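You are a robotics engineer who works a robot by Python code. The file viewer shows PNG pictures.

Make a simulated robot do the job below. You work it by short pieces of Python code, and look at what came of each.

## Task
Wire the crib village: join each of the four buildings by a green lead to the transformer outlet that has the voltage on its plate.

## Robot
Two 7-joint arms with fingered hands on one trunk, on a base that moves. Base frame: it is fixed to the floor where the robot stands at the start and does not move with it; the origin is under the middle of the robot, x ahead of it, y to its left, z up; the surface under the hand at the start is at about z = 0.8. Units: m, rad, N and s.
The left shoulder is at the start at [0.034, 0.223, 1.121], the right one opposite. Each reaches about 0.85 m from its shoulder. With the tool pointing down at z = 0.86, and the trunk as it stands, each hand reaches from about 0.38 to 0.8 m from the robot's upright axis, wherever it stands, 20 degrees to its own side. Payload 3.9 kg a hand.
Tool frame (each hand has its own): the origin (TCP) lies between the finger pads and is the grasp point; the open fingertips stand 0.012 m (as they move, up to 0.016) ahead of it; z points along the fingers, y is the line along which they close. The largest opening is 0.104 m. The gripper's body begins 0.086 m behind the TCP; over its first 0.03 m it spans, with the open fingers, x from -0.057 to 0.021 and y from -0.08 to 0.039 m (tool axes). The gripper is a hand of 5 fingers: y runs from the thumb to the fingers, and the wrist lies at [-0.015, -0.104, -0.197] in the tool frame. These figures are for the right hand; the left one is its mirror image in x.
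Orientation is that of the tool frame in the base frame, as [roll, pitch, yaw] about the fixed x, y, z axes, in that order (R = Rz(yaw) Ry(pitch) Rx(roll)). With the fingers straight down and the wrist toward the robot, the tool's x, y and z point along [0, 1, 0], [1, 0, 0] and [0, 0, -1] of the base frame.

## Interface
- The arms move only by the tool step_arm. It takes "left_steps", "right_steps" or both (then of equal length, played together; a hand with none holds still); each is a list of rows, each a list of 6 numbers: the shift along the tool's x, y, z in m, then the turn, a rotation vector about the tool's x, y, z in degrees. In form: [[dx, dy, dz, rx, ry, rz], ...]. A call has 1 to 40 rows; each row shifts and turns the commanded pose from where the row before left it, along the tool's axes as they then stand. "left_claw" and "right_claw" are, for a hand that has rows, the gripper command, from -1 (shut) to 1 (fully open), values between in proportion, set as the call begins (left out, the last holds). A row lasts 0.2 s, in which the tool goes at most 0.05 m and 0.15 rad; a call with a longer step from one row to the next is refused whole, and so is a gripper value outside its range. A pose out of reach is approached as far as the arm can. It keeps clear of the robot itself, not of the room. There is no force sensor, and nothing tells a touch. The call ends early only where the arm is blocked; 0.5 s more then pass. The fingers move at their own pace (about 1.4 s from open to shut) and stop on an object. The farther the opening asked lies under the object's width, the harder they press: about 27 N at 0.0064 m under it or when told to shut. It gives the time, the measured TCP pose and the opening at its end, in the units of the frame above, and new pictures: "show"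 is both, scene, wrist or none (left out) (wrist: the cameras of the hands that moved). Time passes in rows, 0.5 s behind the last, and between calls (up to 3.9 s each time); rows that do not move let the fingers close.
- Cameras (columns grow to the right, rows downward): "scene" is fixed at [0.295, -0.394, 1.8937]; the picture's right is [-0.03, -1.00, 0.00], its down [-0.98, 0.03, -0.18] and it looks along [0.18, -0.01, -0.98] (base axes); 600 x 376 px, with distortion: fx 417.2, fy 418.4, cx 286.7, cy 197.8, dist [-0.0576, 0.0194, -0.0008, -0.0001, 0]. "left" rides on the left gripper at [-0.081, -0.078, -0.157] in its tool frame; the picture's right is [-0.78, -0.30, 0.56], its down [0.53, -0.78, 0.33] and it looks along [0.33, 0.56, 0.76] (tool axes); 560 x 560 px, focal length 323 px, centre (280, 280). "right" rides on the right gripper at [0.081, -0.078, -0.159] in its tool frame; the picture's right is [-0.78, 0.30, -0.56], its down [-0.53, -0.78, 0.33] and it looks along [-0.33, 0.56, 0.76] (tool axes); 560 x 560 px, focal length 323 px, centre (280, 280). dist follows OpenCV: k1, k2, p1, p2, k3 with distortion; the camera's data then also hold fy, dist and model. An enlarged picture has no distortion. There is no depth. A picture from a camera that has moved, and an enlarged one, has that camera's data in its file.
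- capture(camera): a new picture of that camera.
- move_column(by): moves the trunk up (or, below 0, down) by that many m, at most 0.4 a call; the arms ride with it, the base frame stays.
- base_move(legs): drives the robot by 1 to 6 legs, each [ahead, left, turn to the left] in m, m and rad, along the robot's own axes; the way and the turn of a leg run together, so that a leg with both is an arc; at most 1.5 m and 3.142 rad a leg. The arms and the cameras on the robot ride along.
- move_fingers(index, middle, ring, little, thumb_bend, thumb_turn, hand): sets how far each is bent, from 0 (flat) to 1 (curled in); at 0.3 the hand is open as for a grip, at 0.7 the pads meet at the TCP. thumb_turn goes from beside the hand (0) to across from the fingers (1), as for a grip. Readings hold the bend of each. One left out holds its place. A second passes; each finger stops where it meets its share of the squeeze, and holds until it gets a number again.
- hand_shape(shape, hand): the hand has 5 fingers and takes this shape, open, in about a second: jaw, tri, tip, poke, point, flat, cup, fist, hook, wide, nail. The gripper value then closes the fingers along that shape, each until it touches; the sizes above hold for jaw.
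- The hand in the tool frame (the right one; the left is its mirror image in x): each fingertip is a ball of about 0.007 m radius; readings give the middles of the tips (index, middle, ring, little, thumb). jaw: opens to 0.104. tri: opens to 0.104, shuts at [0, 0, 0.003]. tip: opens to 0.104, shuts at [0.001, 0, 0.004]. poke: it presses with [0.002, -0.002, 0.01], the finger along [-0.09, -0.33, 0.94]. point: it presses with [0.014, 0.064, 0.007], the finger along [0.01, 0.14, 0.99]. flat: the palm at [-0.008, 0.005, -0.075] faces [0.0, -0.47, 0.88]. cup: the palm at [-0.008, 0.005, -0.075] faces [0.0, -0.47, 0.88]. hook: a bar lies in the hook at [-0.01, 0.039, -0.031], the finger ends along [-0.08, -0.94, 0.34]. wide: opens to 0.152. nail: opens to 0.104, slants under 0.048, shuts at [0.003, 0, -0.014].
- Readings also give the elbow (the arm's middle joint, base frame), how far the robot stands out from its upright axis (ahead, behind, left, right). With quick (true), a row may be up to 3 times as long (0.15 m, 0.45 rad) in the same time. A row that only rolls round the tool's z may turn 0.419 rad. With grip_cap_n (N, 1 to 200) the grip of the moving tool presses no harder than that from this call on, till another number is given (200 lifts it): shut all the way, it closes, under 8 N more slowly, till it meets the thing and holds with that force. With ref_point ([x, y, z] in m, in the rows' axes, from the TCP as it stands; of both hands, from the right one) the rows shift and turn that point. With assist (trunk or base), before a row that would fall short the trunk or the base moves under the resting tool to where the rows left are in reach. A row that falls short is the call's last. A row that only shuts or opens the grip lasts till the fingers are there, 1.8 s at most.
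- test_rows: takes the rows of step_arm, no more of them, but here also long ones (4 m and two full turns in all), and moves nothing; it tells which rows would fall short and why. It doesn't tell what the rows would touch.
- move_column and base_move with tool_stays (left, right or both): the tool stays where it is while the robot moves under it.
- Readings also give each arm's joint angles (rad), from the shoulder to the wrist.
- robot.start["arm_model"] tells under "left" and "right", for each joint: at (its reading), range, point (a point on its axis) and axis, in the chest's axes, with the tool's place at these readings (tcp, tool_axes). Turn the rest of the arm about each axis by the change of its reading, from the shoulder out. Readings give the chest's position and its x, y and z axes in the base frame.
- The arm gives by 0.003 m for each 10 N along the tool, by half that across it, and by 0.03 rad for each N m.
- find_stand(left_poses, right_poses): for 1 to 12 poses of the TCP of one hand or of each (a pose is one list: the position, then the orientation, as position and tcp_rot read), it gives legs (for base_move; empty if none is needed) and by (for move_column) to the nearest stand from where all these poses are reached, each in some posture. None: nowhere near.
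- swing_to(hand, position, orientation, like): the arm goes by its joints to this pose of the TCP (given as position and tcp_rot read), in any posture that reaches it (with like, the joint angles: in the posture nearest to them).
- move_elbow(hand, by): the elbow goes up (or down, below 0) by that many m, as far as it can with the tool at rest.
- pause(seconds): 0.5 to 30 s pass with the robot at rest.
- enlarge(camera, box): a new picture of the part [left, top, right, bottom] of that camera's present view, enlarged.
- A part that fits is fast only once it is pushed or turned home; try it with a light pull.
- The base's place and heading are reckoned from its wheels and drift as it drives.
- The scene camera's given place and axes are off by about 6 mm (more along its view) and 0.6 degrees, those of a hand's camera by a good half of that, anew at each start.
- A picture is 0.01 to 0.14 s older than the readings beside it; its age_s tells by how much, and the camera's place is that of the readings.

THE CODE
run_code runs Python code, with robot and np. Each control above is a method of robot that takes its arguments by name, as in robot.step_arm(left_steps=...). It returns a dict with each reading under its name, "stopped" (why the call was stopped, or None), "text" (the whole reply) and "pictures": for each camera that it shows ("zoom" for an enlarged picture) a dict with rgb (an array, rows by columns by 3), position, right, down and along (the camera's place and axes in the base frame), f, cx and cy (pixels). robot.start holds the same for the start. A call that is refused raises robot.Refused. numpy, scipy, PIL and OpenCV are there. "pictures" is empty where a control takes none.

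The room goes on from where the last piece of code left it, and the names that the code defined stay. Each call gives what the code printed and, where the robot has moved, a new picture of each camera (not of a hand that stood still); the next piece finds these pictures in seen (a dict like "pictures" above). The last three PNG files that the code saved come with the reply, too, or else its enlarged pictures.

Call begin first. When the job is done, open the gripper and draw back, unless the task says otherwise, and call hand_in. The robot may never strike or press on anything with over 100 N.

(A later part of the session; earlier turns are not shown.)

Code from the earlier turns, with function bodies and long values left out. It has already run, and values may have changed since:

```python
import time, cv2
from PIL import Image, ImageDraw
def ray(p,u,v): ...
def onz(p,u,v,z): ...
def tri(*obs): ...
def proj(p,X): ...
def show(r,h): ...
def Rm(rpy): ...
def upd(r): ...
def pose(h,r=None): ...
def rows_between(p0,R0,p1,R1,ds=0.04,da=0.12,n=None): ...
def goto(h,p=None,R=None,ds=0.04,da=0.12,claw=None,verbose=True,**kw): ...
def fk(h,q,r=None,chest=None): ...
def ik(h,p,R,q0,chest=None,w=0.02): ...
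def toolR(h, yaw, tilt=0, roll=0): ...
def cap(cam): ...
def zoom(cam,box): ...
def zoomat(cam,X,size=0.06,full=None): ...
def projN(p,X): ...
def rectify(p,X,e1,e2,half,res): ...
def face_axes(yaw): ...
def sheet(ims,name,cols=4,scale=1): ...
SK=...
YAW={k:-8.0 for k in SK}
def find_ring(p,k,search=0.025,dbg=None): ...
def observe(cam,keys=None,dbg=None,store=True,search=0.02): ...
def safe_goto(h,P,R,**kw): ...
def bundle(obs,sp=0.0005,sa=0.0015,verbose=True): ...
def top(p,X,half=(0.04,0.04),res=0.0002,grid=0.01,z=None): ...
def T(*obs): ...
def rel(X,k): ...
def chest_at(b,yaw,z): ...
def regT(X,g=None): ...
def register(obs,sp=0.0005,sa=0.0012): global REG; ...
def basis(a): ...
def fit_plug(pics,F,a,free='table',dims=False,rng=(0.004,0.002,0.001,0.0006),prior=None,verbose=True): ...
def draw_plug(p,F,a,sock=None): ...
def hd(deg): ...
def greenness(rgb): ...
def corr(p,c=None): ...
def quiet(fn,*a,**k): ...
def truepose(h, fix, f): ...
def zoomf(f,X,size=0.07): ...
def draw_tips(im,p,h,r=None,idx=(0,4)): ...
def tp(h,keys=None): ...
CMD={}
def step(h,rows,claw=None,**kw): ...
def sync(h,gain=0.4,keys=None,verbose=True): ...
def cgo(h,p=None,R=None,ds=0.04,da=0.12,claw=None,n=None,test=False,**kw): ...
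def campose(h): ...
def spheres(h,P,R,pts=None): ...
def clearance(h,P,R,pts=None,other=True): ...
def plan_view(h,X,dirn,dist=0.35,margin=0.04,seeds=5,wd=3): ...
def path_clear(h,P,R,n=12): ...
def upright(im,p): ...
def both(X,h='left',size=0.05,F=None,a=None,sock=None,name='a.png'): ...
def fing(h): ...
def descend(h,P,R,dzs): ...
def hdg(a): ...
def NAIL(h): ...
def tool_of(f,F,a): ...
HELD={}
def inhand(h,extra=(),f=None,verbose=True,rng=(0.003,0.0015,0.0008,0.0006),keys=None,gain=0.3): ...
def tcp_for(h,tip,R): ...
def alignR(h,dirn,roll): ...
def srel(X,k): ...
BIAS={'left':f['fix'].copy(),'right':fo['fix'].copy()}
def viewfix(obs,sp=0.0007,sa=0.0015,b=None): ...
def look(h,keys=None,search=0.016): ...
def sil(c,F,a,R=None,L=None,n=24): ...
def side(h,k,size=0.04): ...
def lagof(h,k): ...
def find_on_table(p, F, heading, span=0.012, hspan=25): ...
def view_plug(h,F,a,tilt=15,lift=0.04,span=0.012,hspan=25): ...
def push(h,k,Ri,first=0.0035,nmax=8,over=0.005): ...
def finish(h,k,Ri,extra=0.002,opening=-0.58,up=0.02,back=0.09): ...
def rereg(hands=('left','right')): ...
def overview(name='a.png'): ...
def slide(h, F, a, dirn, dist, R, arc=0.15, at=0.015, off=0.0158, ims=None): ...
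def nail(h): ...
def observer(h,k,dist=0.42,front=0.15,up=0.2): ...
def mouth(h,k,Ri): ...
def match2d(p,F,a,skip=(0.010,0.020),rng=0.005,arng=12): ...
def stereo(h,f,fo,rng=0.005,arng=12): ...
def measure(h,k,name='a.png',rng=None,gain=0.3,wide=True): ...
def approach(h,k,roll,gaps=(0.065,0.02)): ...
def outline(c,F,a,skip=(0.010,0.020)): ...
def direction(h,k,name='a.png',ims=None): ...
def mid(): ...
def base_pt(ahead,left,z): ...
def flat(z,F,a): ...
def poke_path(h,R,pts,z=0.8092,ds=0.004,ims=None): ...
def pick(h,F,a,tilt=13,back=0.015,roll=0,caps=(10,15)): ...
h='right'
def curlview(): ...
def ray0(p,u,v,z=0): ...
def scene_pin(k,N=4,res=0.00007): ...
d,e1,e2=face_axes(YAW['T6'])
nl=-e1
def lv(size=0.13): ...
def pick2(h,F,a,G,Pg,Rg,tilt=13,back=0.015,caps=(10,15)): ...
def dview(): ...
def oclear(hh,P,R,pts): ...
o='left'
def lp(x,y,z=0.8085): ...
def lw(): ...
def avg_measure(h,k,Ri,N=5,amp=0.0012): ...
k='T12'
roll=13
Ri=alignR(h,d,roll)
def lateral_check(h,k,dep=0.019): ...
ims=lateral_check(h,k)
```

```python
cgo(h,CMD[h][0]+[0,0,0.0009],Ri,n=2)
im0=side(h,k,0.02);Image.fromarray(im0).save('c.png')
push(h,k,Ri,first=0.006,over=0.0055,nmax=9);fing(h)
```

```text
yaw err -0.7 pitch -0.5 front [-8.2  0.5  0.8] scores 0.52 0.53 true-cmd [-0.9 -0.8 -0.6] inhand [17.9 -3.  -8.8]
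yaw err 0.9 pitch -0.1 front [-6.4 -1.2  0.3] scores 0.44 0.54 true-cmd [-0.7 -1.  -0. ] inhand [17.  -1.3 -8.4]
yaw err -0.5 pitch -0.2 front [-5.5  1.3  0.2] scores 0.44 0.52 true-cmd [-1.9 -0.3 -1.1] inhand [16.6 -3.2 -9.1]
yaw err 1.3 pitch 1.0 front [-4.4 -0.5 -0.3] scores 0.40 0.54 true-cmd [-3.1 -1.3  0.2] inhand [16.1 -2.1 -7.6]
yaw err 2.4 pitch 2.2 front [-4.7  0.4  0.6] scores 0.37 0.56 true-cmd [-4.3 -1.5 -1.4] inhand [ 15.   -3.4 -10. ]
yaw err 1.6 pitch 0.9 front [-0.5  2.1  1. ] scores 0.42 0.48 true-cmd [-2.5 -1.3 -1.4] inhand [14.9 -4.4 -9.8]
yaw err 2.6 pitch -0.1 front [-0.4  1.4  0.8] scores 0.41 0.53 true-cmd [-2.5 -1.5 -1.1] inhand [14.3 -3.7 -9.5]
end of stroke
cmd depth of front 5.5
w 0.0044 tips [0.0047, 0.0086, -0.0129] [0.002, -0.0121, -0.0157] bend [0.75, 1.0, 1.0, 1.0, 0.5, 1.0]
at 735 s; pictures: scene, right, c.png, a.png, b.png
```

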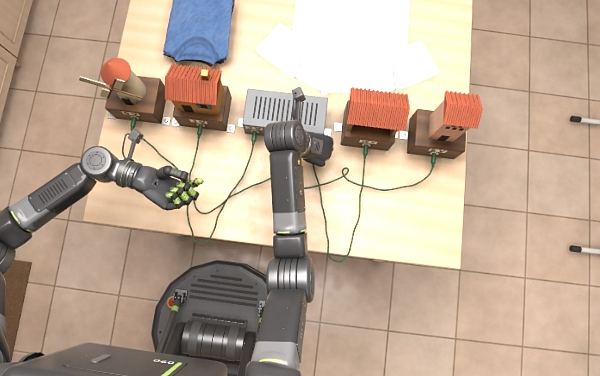

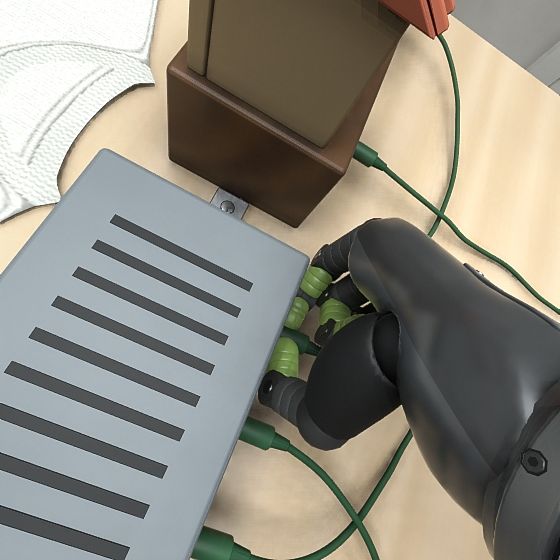

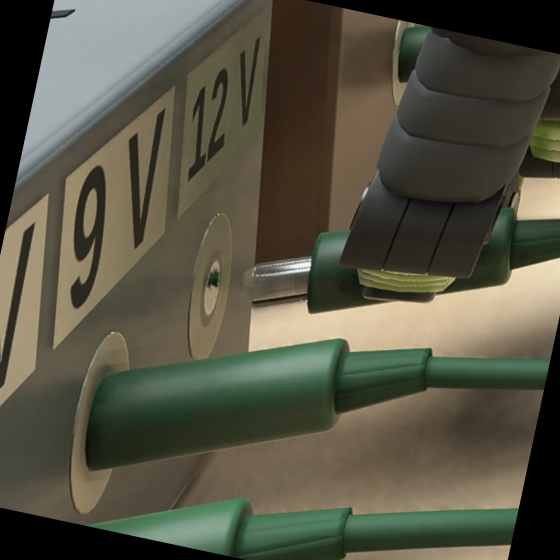

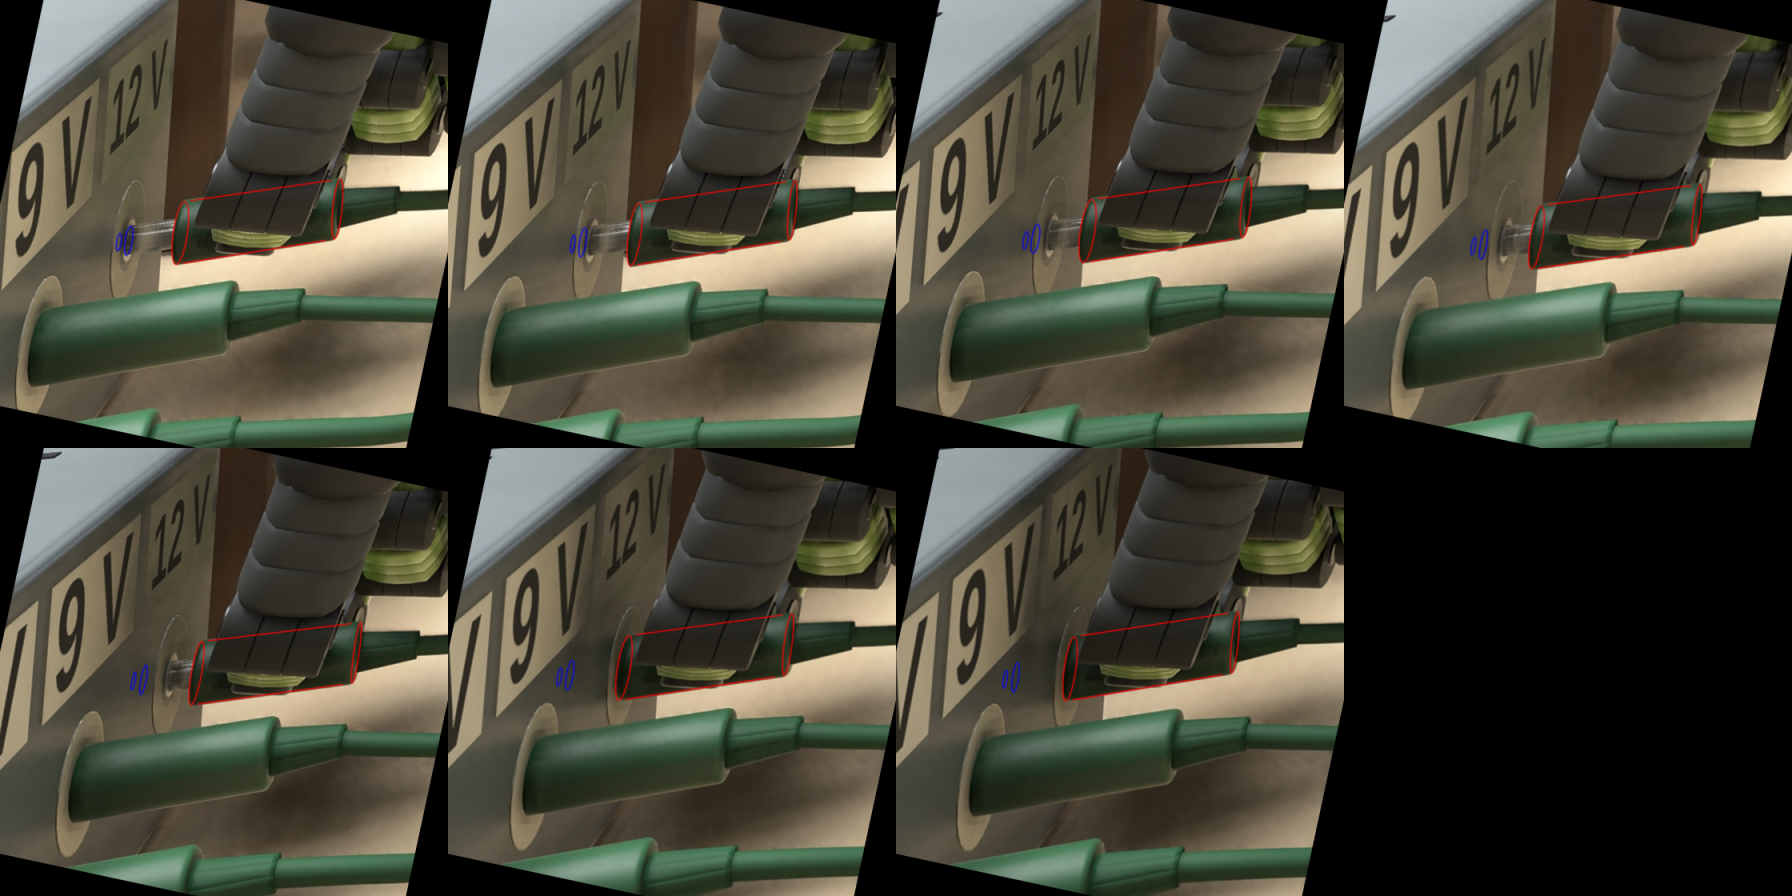

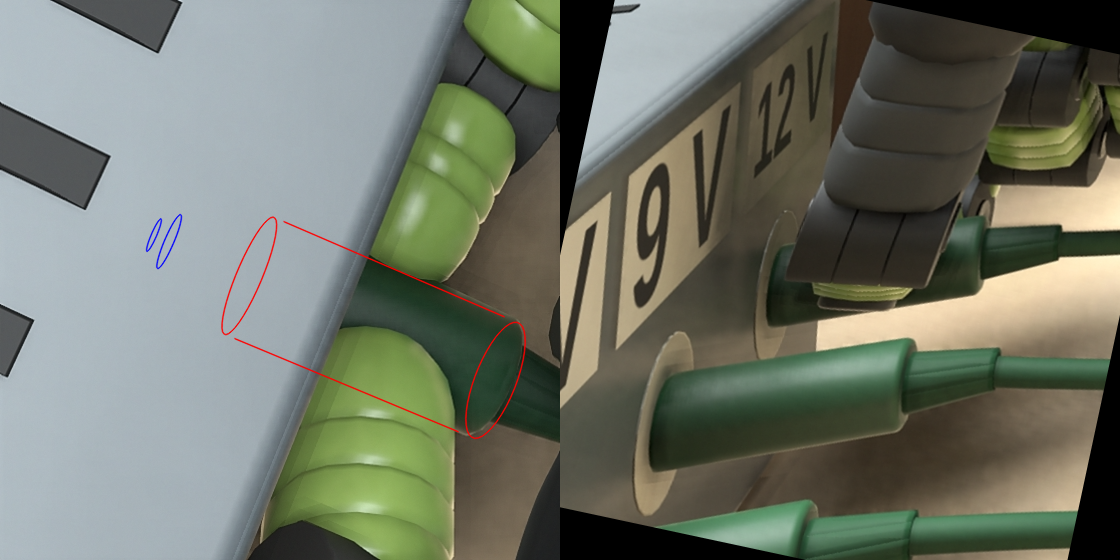

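```python
finish(h,k,Ri,extra=0.002,opening=-0.67,up=0.04,back=0.07)
Image.fromarray(side(h,k,0.012)).save('b.png')
```

```text
[-3.6903 -0.2356 -0.5999]
[-0.4268  0.0132 -0.199 ]
pull [ 0.3874 -1.3688 -0.7016]
[-2.3002 -1.4176 -0.6008]
w 0.0176 tips [0.0034, 0.017, -0.0125] [0.0034, -0.0166, -0.0142] bend [0.72, 0.93, 0.95, 0.96, 0.5, 1.0]
at 743 s; pictures: scene, right, a.png, b.png
```

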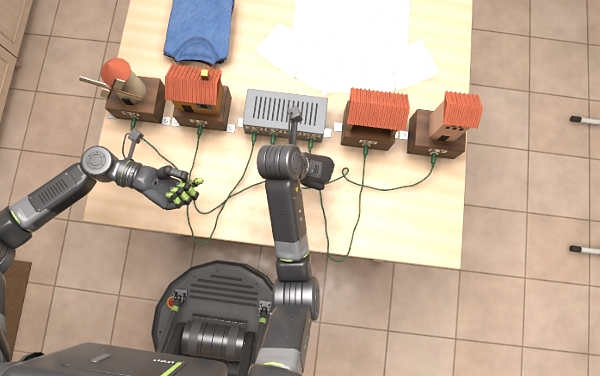

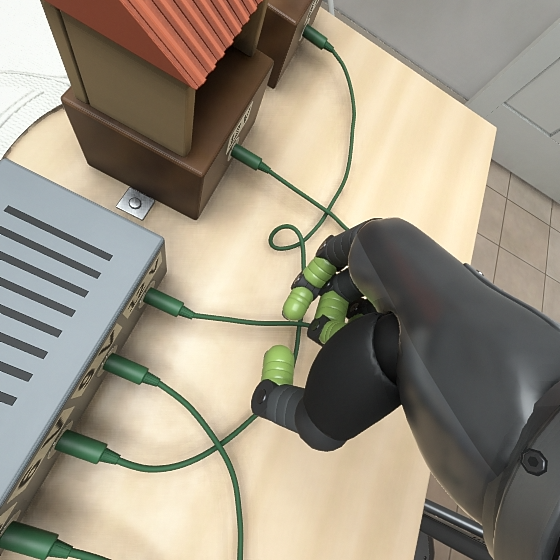

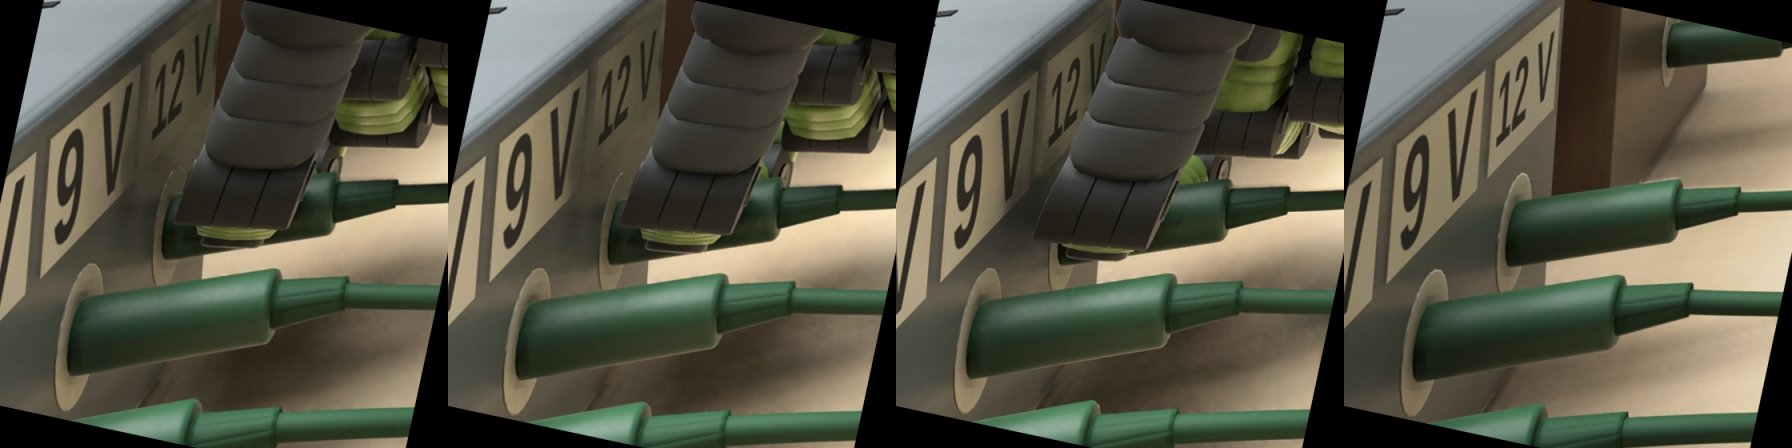

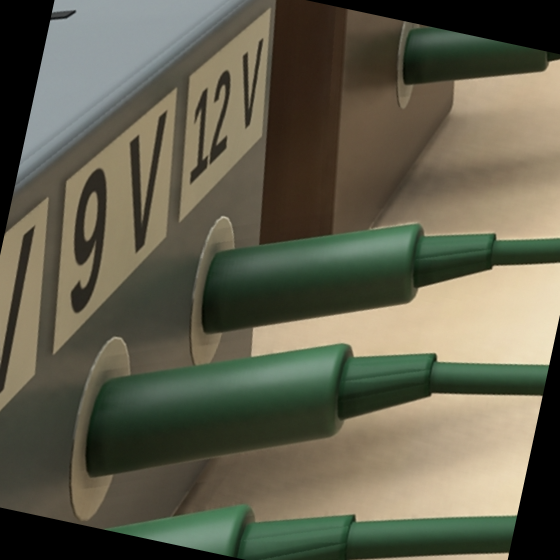

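```python
cgo(h,np.array([0.50,-0.52,0.94]),toolR(h,10,14,0),test=True,da=0.1)
CMD[o]=list(pose(o))
fr=cap('right');fr['fix']=BIAS['right'].copy();fl=cap('left');fl['fix']=BIAS['left'].copy()
ims=[]
for kk,ff in [('T3',fr),('T6',fr),('T9',fr),('T12',fr),('stable',fr),('tower',fr)]:
    z=zoomf(ff,SK[kk]-d*0.01+[0,0,0.008],0.085)
    if z is not None: ims.append(upright(z['rgb'],z))
    else: print('no view',kk)
sheet(ims,'a.png',3)
```

```text
no view T3
no view T6
no view T9
at 744 s; pictures: scene, right, a.png
```

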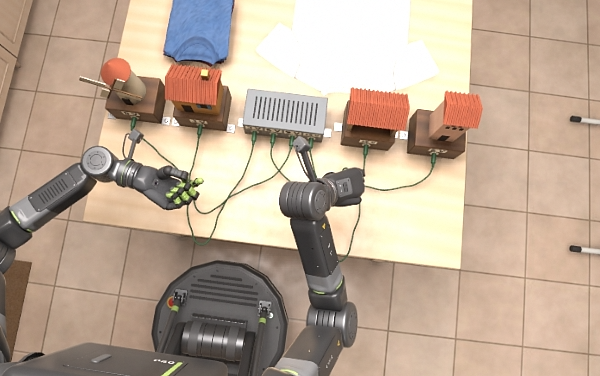

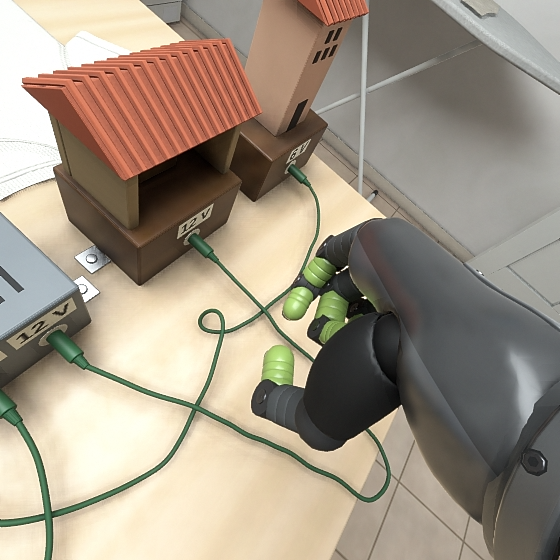

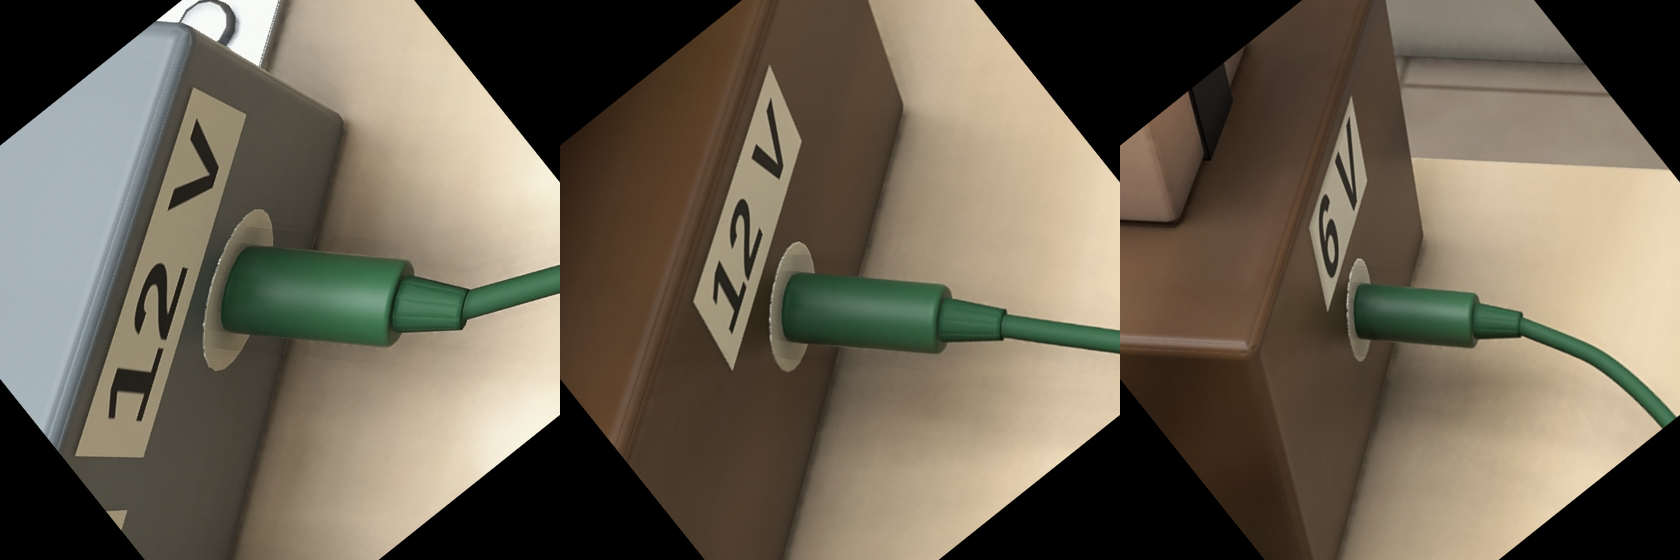

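```python
cgo(o,CMD[o][0]+nl*0.2-d*0.08+[0,0,0.03],test=True)
cgo(h,np.array([0.52,-0.36,0.95]),toolR(h,65,14,0),test=True,da=0.1)
fr=sync(h);ims=[]
for kk in ['mill','house','T3','T6','T9']:
    z=zoomf(fr,SK[kk]-d*0.01+[0,0,0.008],0.085)
    if z is not None: ims.append(z['rgb'])
    else: print('no view',kk)
sheet(ims,'a.png',3)
```

```text
right true [ 0.5207 -0.3612  0.9494] rings 0 true-cmd [ 0.7 -1.2 -0.6] [ 0.1  -0.17  0.18]
no view mill
at 750 s; pictures: scene, right, left, a.png
```

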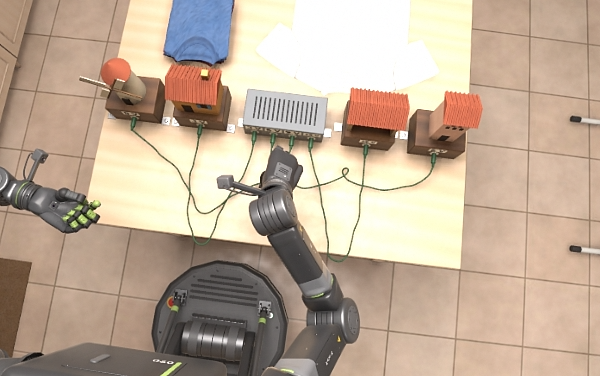

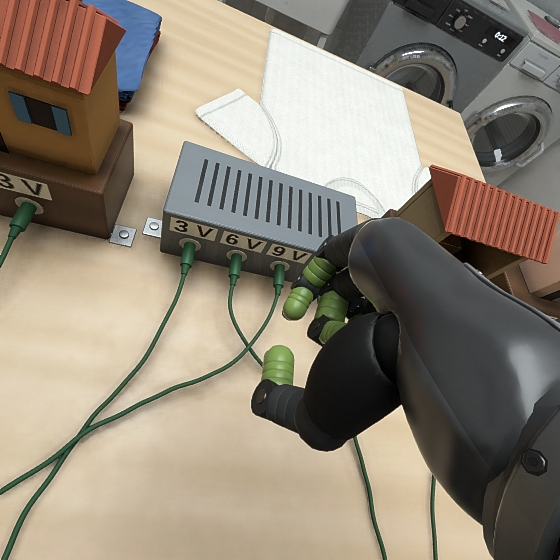

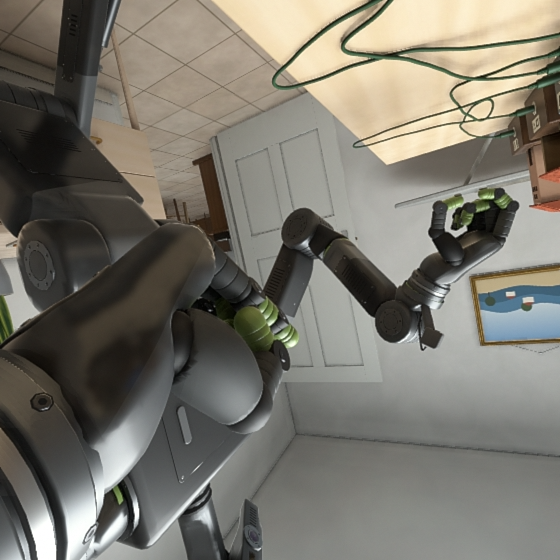

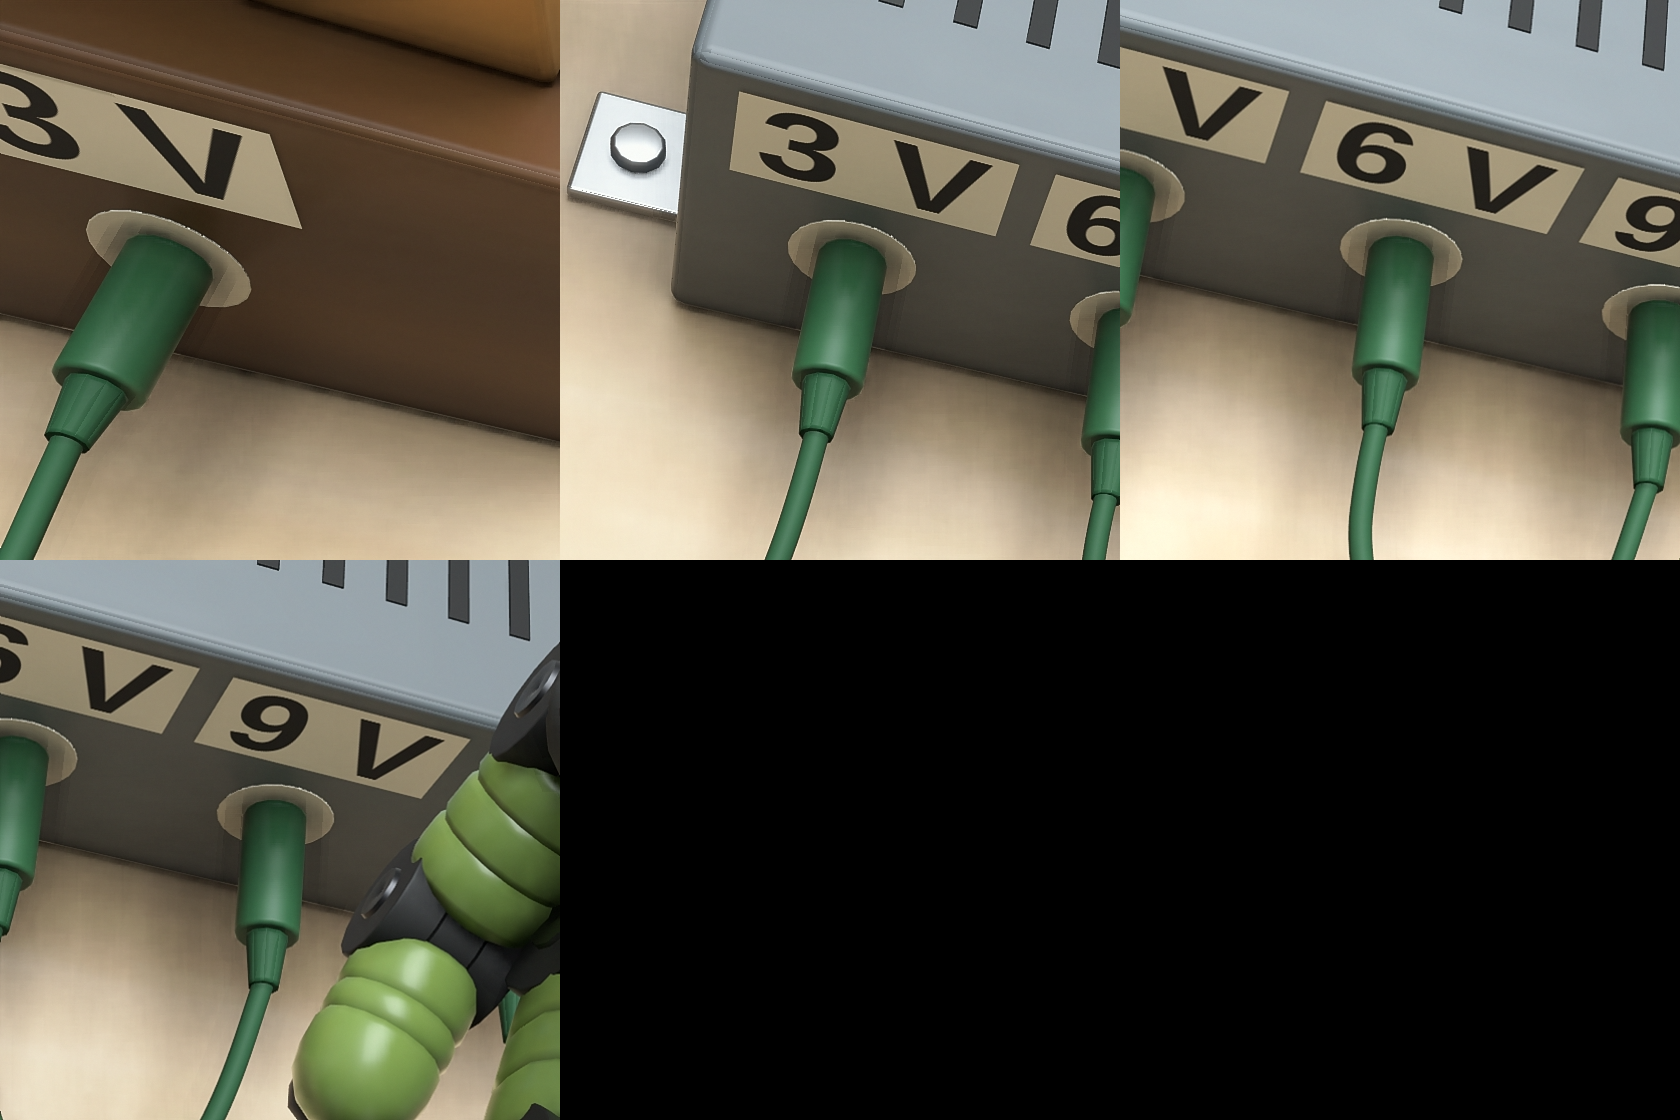

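```python
cgo(h,np.array([0.38,-0.58,1.0]),toolR(h,70,14,0),test=True,da=0.1)
for hh in ('left','right'):
    upd(robot.hand_shape(shape='jaw',hand=hh));CMD[hh]=list(pose(hh));step(hh,[[0]*6]*3,claw=1)
r=upd(robot.base_move(legs=[[-0.09,0,0]]));print(r['stopped'],pose('left')[0],pose('right')[0],r['left_grip_width'],r['right_grip_width'])
upd(robot.pause(seconds=3))
overview('a.png')
ims=[]
zs=zoom('scene',[0,0,600,376])
for kk in ['mill','house','T3','T6','T9','T12','stable','tower']:
    uv=projN(corr(zs),SK[kk]);u,v=int(uv[0]),int(uv[1]);z=zoom('scene',[u-48,v-28,u+48,v+32])
    im=rectify(z,SK[kk]-d*0.015,-nl,-d,(0.02,0.032),0.00018).copy();cv2.putText(im,kk,(4,345),0,0.6,(255,0,0),2);ims.append(im)
sheet(ims,'b.png',8)
```

```text
None [0.3532 0.0123 1.0374] [ 0.2881 -0.5659  0.9997] 0.0971 0.0971
at 768 s; pictures: scene, right, left, a.png, b.png
```

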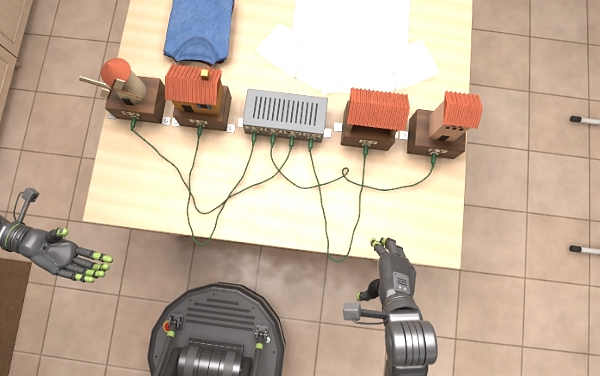

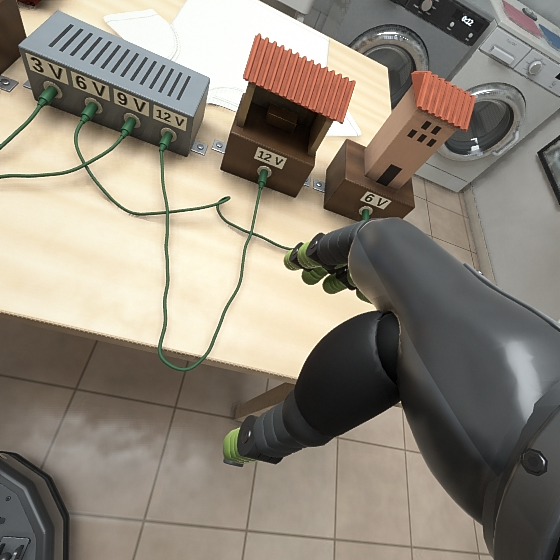

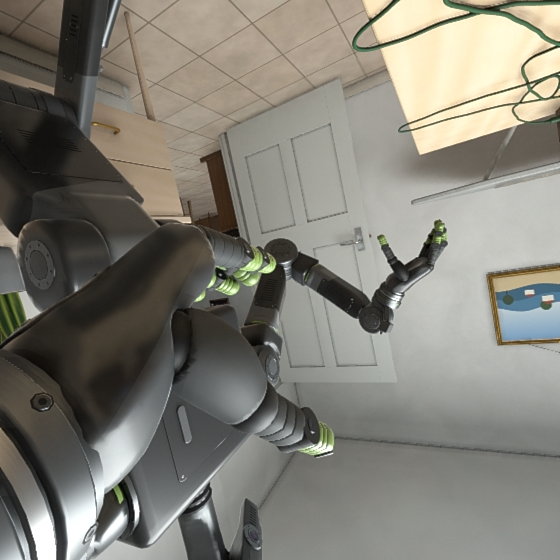

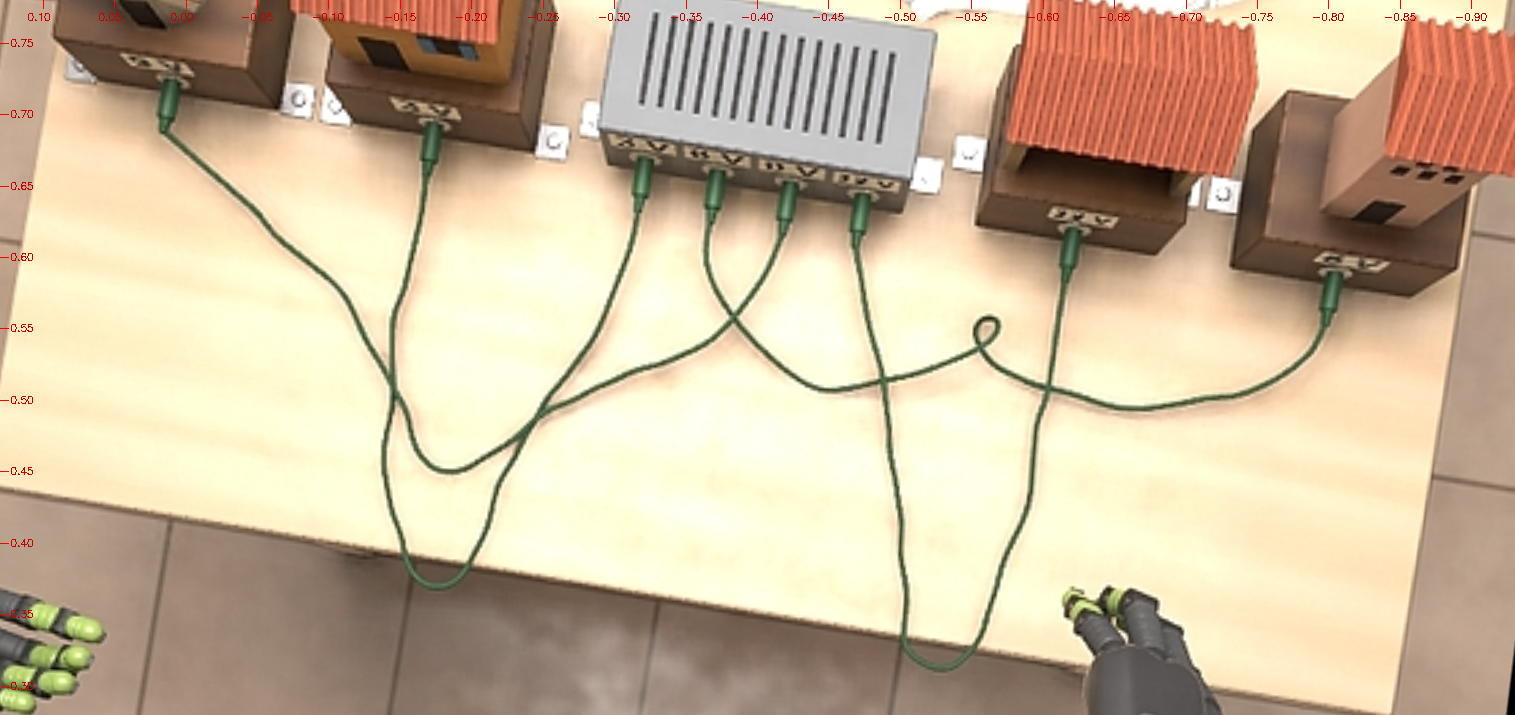

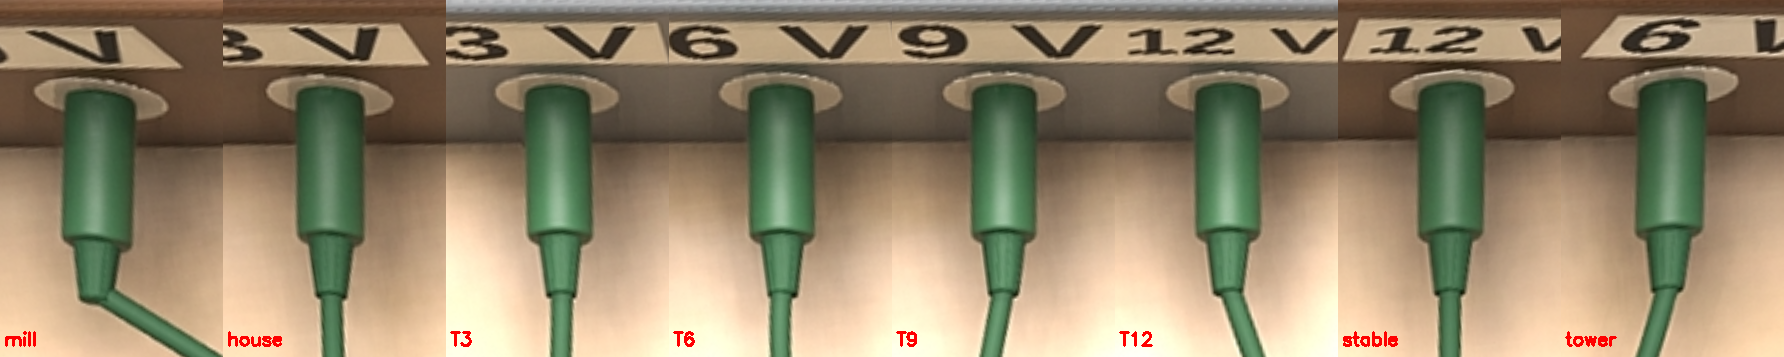

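Request:
hand_in()

```text
Handed in.
```

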